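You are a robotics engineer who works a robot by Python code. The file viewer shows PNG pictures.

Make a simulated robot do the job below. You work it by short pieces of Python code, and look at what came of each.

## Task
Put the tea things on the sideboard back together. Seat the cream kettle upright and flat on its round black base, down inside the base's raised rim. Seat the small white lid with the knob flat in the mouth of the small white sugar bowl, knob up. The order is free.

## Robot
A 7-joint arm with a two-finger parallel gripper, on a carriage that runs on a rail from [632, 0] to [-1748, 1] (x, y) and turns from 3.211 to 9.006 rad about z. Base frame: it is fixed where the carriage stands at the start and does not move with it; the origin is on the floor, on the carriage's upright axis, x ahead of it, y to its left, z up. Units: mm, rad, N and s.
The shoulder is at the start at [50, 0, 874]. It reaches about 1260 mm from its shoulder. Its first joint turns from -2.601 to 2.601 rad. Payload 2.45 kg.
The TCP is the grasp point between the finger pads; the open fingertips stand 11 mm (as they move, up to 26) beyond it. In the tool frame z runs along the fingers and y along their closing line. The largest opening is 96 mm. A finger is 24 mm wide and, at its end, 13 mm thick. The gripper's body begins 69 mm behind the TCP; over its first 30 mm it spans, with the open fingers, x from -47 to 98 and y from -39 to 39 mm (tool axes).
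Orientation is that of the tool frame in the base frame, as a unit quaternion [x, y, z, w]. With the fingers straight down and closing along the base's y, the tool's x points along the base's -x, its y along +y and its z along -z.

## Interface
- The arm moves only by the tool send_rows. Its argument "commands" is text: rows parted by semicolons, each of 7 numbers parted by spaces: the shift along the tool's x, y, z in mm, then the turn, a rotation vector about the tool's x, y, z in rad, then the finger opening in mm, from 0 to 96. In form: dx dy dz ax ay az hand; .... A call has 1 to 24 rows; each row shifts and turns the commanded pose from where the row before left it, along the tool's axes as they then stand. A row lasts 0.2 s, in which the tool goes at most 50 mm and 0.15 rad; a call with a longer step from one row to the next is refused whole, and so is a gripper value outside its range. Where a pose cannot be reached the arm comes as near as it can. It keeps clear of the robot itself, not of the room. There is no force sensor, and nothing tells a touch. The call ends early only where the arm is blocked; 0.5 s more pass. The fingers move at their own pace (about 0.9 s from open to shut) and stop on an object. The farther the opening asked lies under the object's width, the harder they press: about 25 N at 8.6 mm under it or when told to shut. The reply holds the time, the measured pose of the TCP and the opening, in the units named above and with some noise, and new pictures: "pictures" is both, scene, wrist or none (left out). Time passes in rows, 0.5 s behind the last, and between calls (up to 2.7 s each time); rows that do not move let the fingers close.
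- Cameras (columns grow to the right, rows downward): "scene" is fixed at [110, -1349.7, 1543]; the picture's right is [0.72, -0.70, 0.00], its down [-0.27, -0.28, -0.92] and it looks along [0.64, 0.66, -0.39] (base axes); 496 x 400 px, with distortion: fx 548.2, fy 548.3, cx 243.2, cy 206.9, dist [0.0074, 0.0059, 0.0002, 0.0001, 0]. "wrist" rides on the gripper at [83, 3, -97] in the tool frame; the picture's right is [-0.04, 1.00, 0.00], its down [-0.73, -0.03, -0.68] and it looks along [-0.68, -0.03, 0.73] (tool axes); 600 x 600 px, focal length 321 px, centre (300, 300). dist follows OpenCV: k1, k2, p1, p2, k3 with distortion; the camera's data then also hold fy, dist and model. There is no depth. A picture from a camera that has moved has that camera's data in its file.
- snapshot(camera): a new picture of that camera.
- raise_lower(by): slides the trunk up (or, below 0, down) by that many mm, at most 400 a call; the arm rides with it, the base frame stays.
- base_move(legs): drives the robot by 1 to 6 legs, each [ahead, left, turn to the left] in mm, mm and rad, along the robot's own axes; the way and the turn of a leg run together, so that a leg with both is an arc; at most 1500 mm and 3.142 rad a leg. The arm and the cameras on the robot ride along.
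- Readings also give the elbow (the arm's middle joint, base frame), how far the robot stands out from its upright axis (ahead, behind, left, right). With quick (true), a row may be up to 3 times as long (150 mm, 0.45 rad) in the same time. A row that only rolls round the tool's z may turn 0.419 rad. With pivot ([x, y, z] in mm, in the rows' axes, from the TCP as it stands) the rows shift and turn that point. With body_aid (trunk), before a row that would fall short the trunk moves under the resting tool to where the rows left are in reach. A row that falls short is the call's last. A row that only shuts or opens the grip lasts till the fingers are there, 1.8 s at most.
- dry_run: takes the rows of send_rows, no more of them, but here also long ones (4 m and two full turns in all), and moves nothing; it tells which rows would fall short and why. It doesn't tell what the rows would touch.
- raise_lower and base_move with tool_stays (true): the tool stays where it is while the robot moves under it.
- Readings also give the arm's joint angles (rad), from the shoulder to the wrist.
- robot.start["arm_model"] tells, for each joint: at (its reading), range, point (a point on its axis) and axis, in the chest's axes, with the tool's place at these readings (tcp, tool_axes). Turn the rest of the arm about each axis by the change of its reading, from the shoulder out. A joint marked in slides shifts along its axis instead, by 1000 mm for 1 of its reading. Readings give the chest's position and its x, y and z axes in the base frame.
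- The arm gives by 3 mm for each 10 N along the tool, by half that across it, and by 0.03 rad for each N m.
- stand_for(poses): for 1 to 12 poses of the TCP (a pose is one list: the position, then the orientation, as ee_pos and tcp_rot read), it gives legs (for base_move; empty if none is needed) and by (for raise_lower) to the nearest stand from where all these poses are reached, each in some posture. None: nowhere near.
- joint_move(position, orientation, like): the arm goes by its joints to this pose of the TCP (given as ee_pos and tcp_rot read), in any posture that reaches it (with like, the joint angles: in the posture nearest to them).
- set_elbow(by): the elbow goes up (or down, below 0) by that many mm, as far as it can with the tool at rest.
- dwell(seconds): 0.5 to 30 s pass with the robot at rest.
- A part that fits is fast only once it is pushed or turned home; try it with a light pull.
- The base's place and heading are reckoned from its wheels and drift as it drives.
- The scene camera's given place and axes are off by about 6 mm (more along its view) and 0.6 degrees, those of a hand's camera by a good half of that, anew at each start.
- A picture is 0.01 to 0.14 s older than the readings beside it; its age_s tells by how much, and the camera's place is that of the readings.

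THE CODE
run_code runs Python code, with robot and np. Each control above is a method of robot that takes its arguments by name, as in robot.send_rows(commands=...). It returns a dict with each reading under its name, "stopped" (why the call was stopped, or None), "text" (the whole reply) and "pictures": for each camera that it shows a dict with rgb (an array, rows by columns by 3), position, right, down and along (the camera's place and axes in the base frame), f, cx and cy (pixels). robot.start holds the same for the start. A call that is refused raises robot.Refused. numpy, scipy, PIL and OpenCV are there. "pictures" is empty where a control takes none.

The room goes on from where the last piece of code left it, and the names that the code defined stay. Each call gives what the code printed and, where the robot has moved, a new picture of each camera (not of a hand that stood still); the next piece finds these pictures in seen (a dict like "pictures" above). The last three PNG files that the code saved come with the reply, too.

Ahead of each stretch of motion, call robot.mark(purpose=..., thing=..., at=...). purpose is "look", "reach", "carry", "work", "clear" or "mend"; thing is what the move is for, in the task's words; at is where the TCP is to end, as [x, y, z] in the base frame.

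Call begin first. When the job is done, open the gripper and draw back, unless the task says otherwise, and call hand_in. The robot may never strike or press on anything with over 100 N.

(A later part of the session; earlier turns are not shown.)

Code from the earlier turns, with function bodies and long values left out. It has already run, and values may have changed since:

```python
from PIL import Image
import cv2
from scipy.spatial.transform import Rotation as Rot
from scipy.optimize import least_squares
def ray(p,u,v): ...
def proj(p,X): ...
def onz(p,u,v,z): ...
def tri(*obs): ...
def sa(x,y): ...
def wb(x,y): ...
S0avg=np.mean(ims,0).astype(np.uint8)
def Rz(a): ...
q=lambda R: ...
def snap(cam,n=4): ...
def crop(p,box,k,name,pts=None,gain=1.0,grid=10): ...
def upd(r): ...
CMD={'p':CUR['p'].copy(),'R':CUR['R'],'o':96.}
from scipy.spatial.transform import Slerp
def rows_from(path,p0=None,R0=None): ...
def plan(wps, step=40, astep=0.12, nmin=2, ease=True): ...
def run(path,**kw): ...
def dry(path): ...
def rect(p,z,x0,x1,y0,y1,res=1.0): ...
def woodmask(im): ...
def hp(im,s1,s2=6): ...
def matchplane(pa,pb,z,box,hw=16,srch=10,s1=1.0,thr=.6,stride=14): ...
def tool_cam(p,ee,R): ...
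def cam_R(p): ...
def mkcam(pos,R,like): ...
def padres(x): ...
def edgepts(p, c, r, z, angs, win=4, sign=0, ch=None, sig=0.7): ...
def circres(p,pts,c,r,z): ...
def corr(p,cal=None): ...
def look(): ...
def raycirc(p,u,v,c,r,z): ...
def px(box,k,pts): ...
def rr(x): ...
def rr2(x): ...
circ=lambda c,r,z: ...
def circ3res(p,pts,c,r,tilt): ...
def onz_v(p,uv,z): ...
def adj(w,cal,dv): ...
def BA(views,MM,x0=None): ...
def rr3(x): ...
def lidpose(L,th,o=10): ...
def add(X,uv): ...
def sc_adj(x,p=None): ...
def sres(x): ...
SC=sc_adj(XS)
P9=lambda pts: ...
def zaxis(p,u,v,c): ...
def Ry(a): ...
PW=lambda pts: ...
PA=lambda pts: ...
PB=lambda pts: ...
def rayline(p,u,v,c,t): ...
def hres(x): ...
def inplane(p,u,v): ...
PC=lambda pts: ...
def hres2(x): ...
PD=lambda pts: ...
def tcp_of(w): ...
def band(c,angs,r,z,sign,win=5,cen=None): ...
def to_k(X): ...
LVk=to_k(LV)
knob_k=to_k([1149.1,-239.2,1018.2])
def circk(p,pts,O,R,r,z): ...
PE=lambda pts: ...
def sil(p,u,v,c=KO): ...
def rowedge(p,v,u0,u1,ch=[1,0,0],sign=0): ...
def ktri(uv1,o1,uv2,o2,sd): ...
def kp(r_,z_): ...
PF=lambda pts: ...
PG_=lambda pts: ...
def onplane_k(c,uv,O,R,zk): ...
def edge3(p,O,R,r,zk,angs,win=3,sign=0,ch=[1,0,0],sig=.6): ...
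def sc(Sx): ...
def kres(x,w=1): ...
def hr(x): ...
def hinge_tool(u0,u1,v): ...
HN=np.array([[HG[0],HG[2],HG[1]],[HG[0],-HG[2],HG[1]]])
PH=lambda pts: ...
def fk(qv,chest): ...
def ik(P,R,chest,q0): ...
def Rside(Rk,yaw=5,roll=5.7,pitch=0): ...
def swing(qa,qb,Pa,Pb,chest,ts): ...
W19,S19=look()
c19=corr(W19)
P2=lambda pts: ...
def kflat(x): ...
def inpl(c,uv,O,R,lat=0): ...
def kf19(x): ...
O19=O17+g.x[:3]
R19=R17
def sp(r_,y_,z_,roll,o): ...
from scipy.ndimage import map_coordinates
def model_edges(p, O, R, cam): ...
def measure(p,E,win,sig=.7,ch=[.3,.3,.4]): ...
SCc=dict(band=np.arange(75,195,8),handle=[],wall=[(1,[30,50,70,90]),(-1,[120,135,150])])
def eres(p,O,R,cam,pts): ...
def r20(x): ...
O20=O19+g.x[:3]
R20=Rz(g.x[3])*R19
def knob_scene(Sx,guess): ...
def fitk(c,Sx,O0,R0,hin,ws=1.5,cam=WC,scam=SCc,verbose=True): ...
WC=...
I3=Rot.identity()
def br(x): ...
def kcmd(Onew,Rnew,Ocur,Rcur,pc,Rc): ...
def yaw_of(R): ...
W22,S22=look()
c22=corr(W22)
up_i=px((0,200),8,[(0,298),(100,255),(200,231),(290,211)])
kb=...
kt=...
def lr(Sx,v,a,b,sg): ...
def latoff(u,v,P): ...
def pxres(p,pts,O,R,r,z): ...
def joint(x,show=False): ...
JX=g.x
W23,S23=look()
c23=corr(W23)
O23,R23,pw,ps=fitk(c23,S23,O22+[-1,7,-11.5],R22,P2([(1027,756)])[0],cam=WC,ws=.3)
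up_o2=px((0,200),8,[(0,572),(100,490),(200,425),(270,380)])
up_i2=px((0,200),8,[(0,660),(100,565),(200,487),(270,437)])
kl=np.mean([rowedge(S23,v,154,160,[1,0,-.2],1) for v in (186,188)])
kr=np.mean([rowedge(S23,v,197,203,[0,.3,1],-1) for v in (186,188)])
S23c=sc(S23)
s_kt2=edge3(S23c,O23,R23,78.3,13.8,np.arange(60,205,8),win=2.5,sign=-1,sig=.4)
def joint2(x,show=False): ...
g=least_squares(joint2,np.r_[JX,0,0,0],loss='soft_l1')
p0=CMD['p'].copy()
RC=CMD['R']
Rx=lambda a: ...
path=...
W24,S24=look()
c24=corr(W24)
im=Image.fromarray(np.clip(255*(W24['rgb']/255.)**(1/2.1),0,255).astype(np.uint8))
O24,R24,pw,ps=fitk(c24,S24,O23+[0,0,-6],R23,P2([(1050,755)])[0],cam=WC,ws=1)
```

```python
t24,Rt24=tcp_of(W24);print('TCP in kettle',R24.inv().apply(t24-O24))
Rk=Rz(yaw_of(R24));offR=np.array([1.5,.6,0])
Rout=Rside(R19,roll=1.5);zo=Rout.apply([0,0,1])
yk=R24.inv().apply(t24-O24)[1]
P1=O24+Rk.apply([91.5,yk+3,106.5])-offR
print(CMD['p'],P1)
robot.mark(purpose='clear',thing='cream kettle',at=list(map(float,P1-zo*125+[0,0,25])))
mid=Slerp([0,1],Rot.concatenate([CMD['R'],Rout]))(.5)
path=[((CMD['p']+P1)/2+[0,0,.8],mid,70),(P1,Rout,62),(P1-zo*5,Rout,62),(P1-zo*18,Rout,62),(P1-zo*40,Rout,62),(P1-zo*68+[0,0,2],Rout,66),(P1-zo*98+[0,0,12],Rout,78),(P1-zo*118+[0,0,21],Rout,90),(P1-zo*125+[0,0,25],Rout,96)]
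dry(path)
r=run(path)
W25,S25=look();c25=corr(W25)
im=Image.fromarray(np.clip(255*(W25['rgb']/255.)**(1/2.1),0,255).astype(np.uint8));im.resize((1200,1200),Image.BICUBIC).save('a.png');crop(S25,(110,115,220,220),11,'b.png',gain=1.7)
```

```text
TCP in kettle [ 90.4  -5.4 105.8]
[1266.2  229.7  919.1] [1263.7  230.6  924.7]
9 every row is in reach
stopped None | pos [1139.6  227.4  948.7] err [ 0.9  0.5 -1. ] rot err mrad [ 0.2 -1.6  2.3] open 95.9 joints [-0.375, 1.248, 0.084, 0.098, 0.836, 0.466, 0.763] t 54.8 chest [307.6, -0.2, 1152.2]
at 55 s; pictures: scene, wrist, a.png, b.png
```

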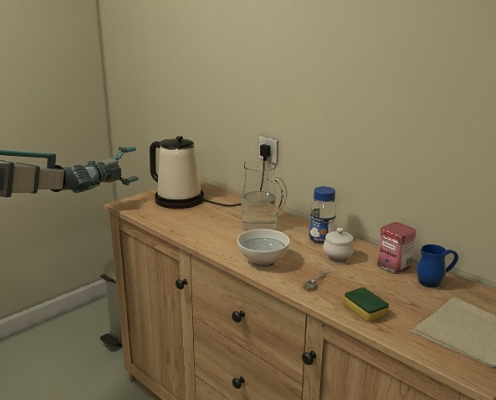

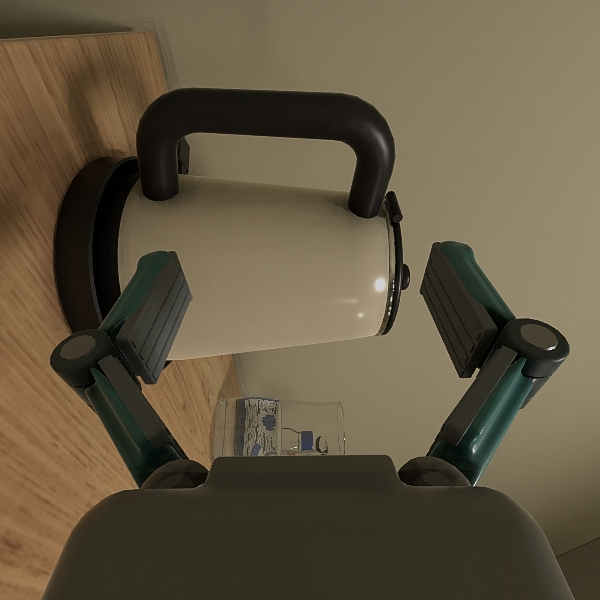

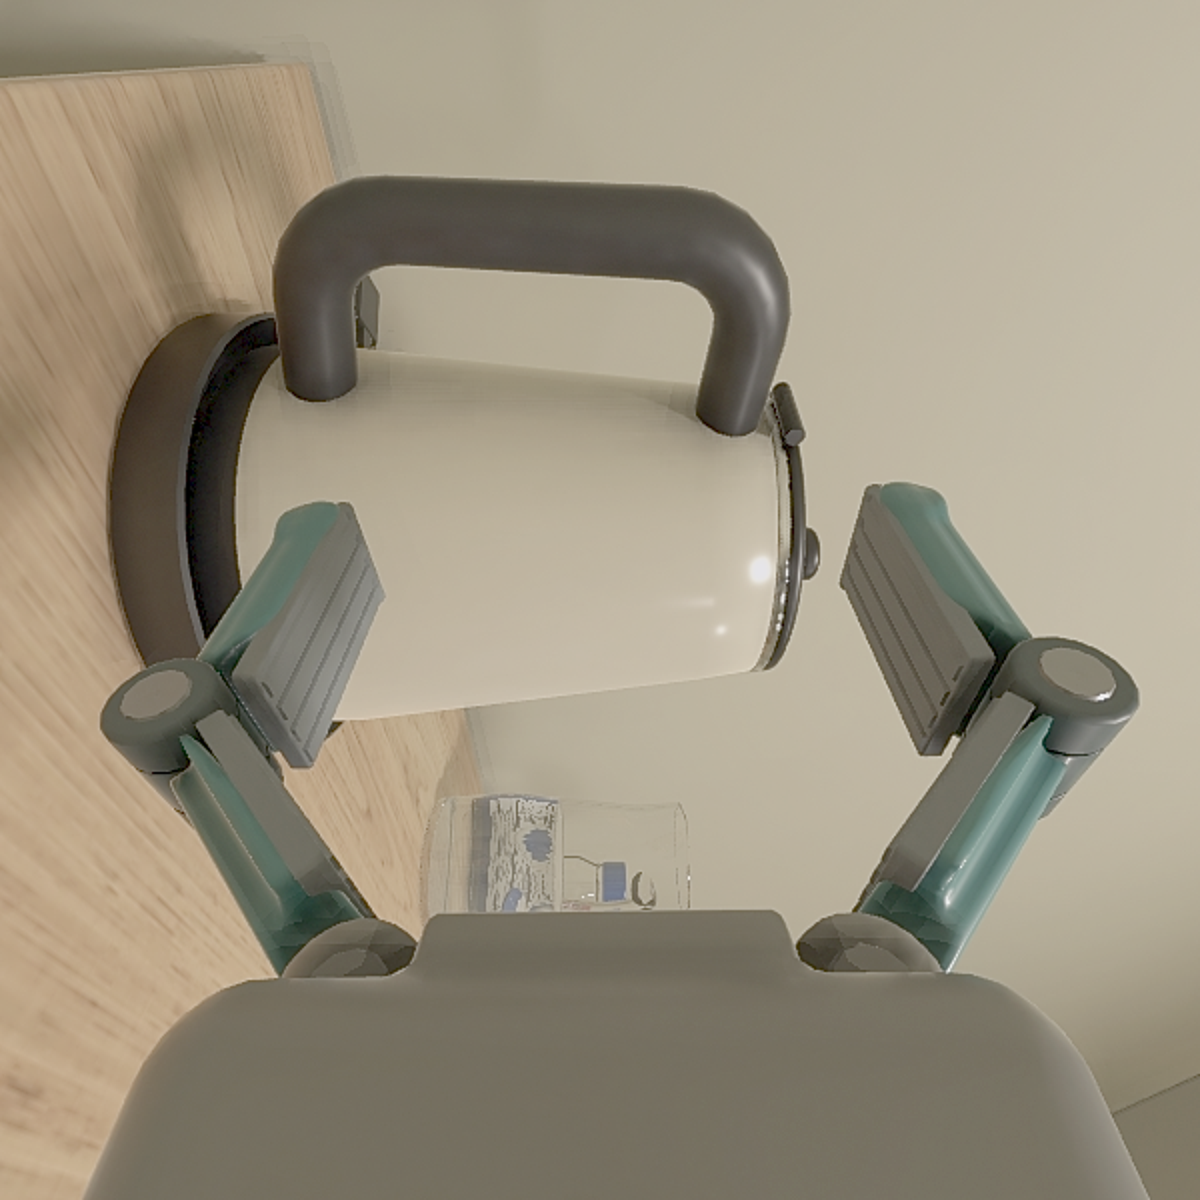

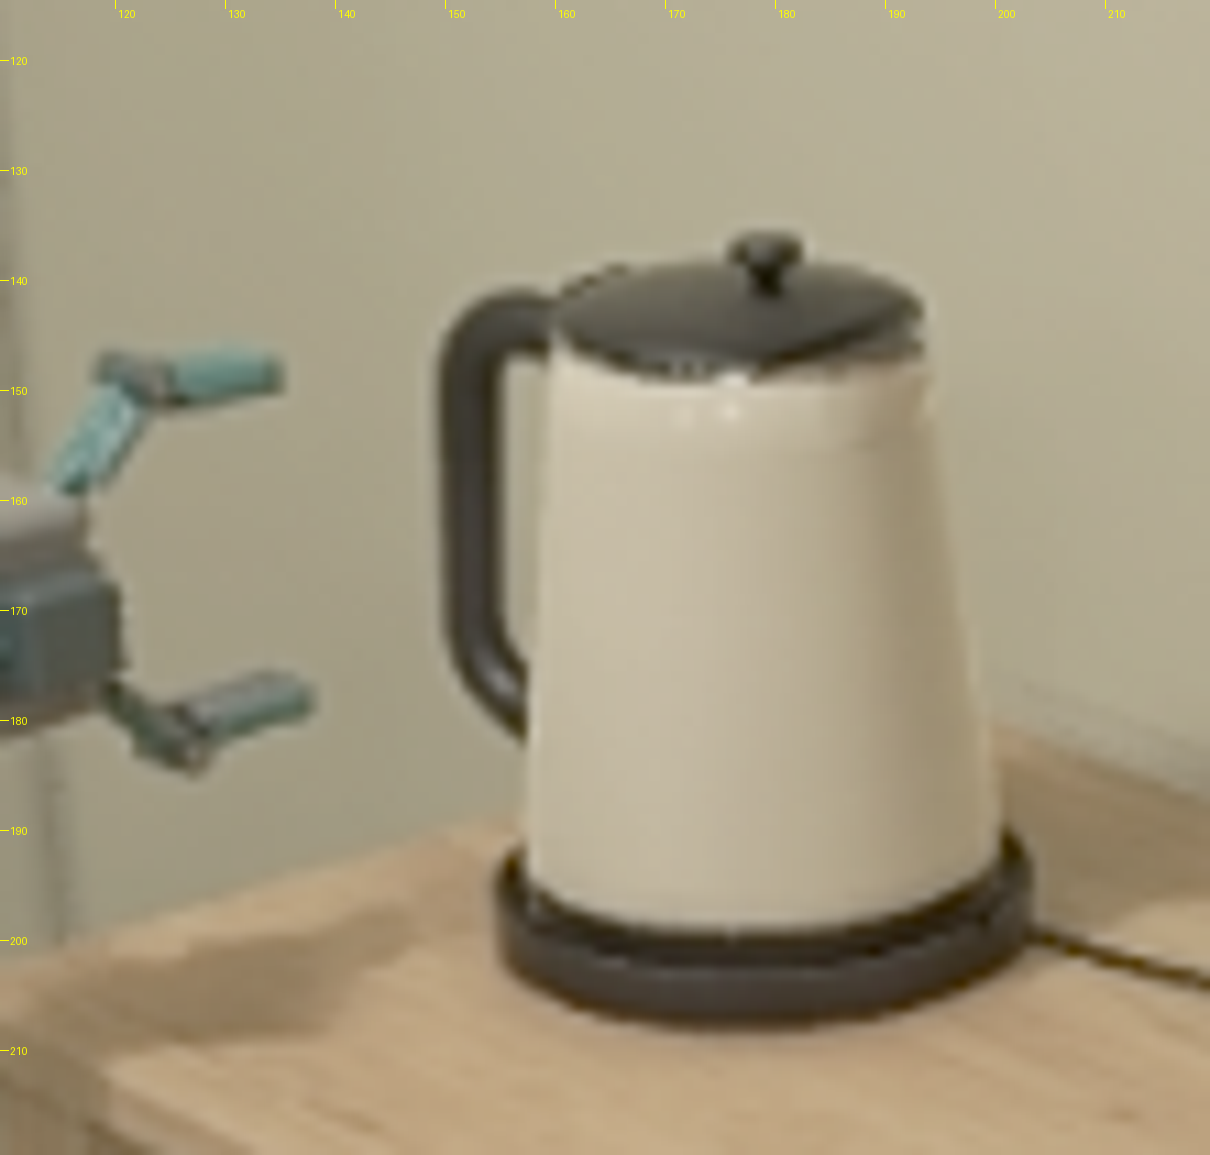

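```python
Bz=np.array([1276.5,140.6,822.5])
kt25=edge3(c25,O24,R24,78.8,13.8,np.arange(15,70,5),win=5,sign=-1)
ro25=px((0,0),2,[(262,314),(228,338),(203,378),(186,425),(178,480),(178,540),(186,600),(197,645)])
p=dict(W25);crop(p,(40,130,210,370),5,'a.png',gain=2.6,pts=np.vstack([proj(c25,O24+R24.apply(LVk)),kt25]))
rb25=edge3(c25,Bz,I3,89.3,-19.3,np.arange(105,185,6),win=6,sign=1)
def fr(x):
    return np.r_[pxres(c25,kt25,O24+x[:3],R24,78.8,13.8),pxres(c25,ro25,Bz+x[3:6],I3,89.8,0),pxres(c25,rb25,Bz+x[3:6],I3,89.8,-x[6]),(proj(c25,O24+x[:3]+R24.apply(HN[0]))[0]-px((0,0),2,[(795,437)])[0])*.5,x[:6]/3]
g=least_squares(fr,[0,0,0,0,0,0,19.5],loss='soft_l1');print(g.x,np.round(g.fun,1));print('kettle foot - rim top centre',O24+g.x[:3]-Bz-g.x[3:6])
d=np.abs(S25['rgb'].astype(float)-S0avg).mean(2)
Image.fromarray(np.hstack([S25['rgb'][120:360,140:496],np.repeat(np.clip(d[120:360,140:496]*6,0,255).astype(np.uint8)[...,None],3,2)])).resize((1424,480),Image.BICUBIC).save('b.png')
crop(S25,(305,210,375,275),12,'c.png',gain=1.3)
```

```text
[ 0.  -1.5 -0.4  0.6 -1.1 -1.5 21.4] [ 0.1  0.1  0.1 -0.1  0.   0.   0.2  0.2  0.4 -4.5  1.5 -1.1 -1.4 -0.3  0.   0.3  0.6  1.3 -0.2 -0.9 -1.1  0.8  0.8  0.7  0.5  0.6  0.3  0.5 -1.4
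 -1.3  0.  -5.9  0.1 -0.8  0.  -0.5 -0.1  0.2 -0.4 -0.5]
kettle foot - rim top centre [ 1.3 -0.4 -3.2]
at 55 s; pictures: a.png, b.png, c.png
```

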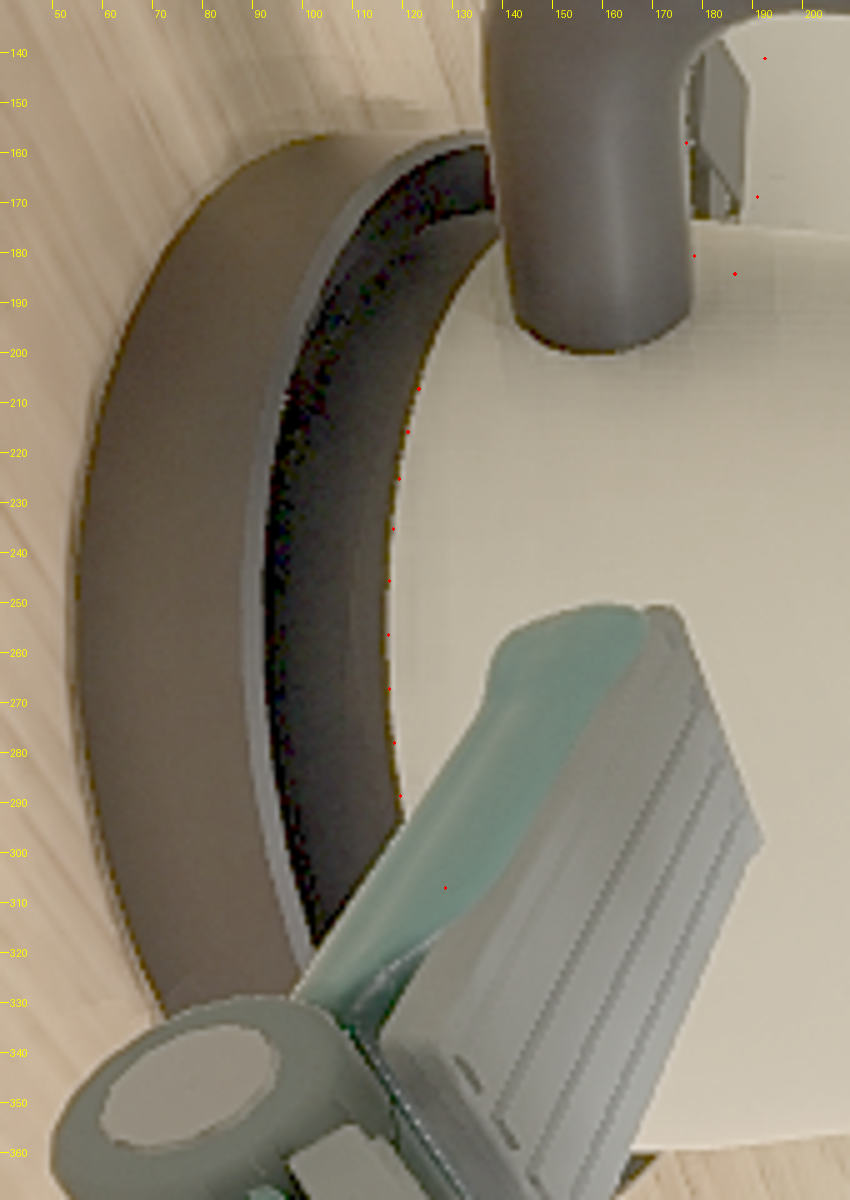

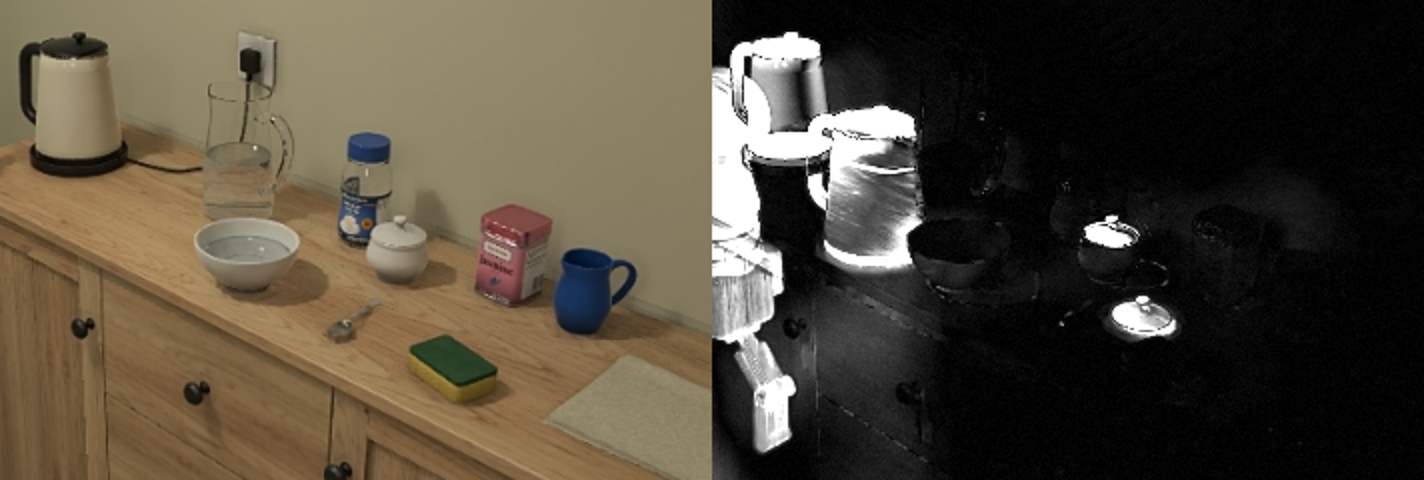

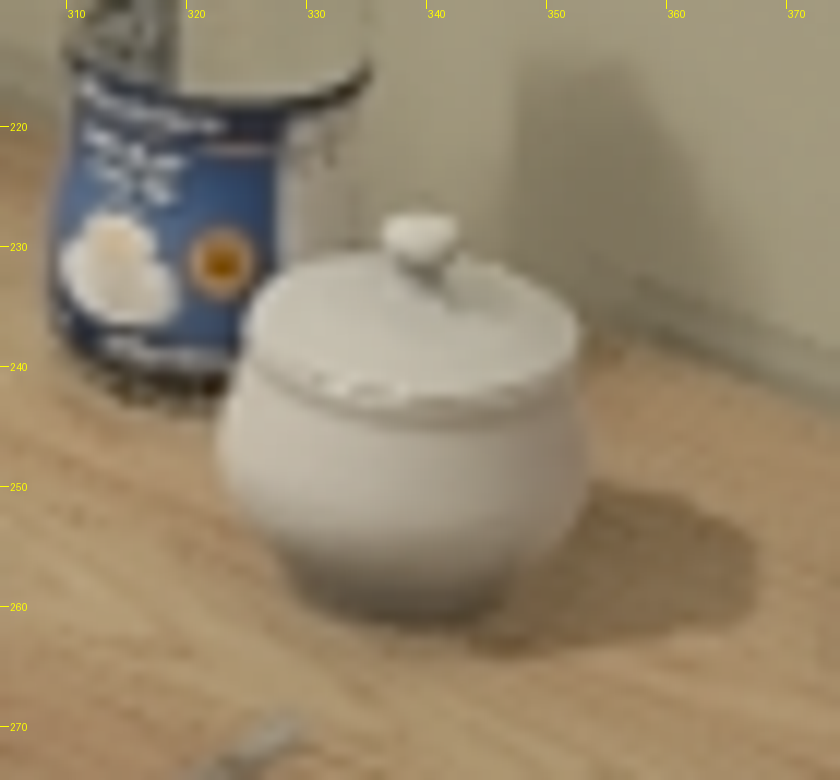

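```python
def coledge(p,u,v0,v1,ch,sign=0):
    g_=cv2.GaussianBlur(p['rgb'].astype(np.float32)@np.array(ch,np.float32),(0,0),.7);vs=np.arange(v0,v1,.05)
    d=np.gradient(map_coordinates(g_,[vs,np.full_like(vs,u)],order=3,prefilter=False));return vs[np.argmax(np.abs(d) if sign==0 else sign*d)]
def walltilt(c,W,O,R,top,bot):
    L_=[];R_=[]
    for (u,v) in top: vv=coledge(W,u,v-4,v+4,[1,.3,-.5]);L_.append(sil(c,u,vv,O))
    for (u,v) in bot: vv=coledge(W,u,v-4,v+4,[1,.3,-.5]);R_.append(sil(c,u,vv,O))
    L_,R_=np.array(L_),np.array(R_);a=np.polyfit(L_[:,1],L_[:,0],1)[0];b=np.polyfit(R_[:,1],R_[:,0],1)[0]
    print('slopes',round(a,4),round(b,4),'tilt mrad',round((a-b)/2*1000,1),np.round(L_[:,0],1),np.round(R_[:,0],1))
walltilt(c25,W25,O24,R24,[(u,175+(u-190)*.112) for u in (200,220,240,260,280,300)],[(u,358-(u-195)*.12) for u in (200,220,240,260,280,300)])
walltilt(c19,W19,O19,R19,[(u,197+(u-210)*.14) for u in (215,260,275,290,305,320)],[(u,396-(u-235)*.085) for u in (240,260,280,300,320,340)])
def scenetilt(Sx,O,R,vs):
    k,_=knob_scene(Sx,proj(SC,O+R.apply(knob_k))[0]);E=model_edges(SC,O,R,SCc);pp_=measure(sc(Sx),E,2.5,.5)
    print('knob res',proj(SC,O+R.apply(knob_k))[0]-k)
    out=[]
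    for z in vs:
        P=proj(SC,O+[0,0,z])[0];w=(70.3-.11*(z-100))*548/np.linalg.norm(O-SC['position'])
        a=rowedge(Sx,P[1],P[0]-w-2.5,P[0]-w+2.5,[1,0,-.2]);b=rowedge(Sx,P[1],P[0]+w-2.5,P[0]+w+2.5,[1,0,-.2]);out.append(round((a+b)/2-P[0],2))
    print(out)
scenetilt(S25,O24,Rz(yaw_of(R24)),(30,60,90,120,150));scenetilt(S19,O20,R20,(30,60,90,120,150))
p=dict(W22);p['rgb']=cv2.GaussianBlur(W22['rgb'],(0,0),.7);p['rgb']=np.clip(p['rgb'].astype(float)*10,0,255).astype(np.uint8);crop(p,(0,210,50,300),10,'a.png',grid=5)
p=dict(W23);p['rgb']=np.clip(cv2.GaussianBlur(W23['rgb'].astype(np.float32),(0,0),.8)*20,0,255).astype(np.uint8);crop(p,(0,235,50,325),10,'b.png',grid=5)
```

```text
slopes -0.1201 -0.1105 tilt mrad -4.8 [75.  72.2 70.4 68.6 66.9 65.2] [78.6 76.5 74.8 72.8 70.9 69.3]
slopes -0.1213 -0.1047 tilt mrad -8.3 [76.6 72.4 70.9 69.9 68.4 67.3] [73.6 71.6 70.6 68.8 67.4 65.7]
knob res [-0.  -1.5]
[np.float64(0.7), np.float64(-0.35), np.float64(-1.5), np.float64(-1.4), np.float64(-1.4)]
knob res [ 0.2 -0.7]
[np.float64(1.15), np.float64(0.1), np.float64(-0.15), np.float64(-0.3), np.float64(-0.3)]
at 55 s; pictures: a.png, b.png
```

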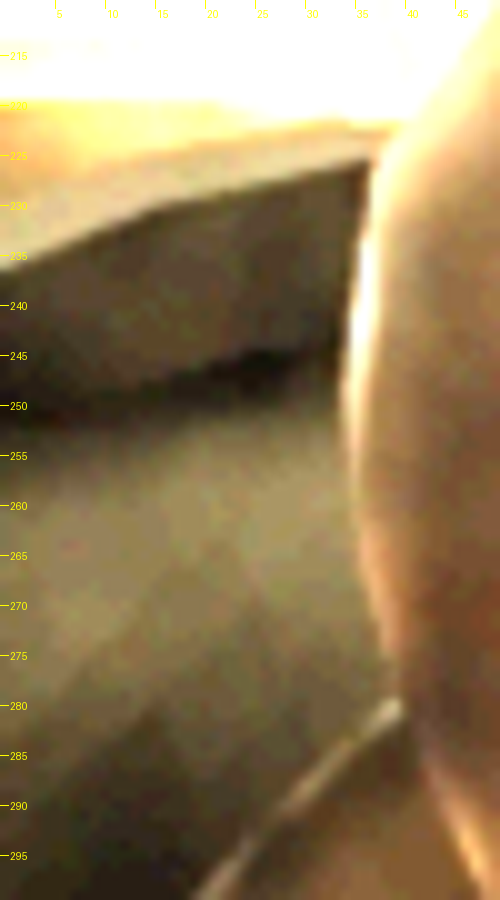

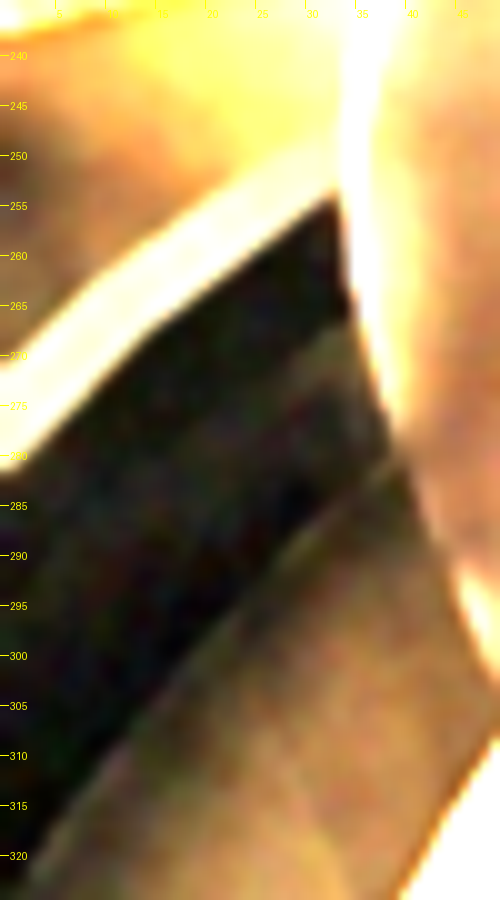

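```python
g=least_squares(joint2,np.r_[JX,0,0,0],loss='soft_l1');x=g.x;B=x[4:7]
cA=dict(c22);cA['f']=c22['f']*(1+x[12]/100);cB=dict(c23);cB['f']=cA['f'];cB['position']=c23['position']+x[13:16]
fA=[(8,249.3),(15,247),(22,245),(30,243.7)];fB=[(24,272),(28,269.5),(33,266.7)]
iA=circk(cA,up_i[1:],B,I3,0,0).mean();iB=circk(cB,up_i2[1:],B,I3,0,0).mean()
for d_ in (2,3,4,5,6,7,8): print(d_,round(iA-circk(cA,fA,B,I3,0,-d_).mean(),2),round(iB-circk(cB,fB,B,I3,0,-d_).mean(),2))
print(iA,iB)
```

```text
2 7.29 5.3
3 7.61 5.94
4 7.9 6.56
5 8.18 7.18
6 8.44 7.77
7 8.69 8.35
8 8.91 8.92
87.37102590962529 87.08668866582816
at 55 s; pictures: none, as the robot has not moved
```

Request:
hand_in()

```text
Handed in.
```

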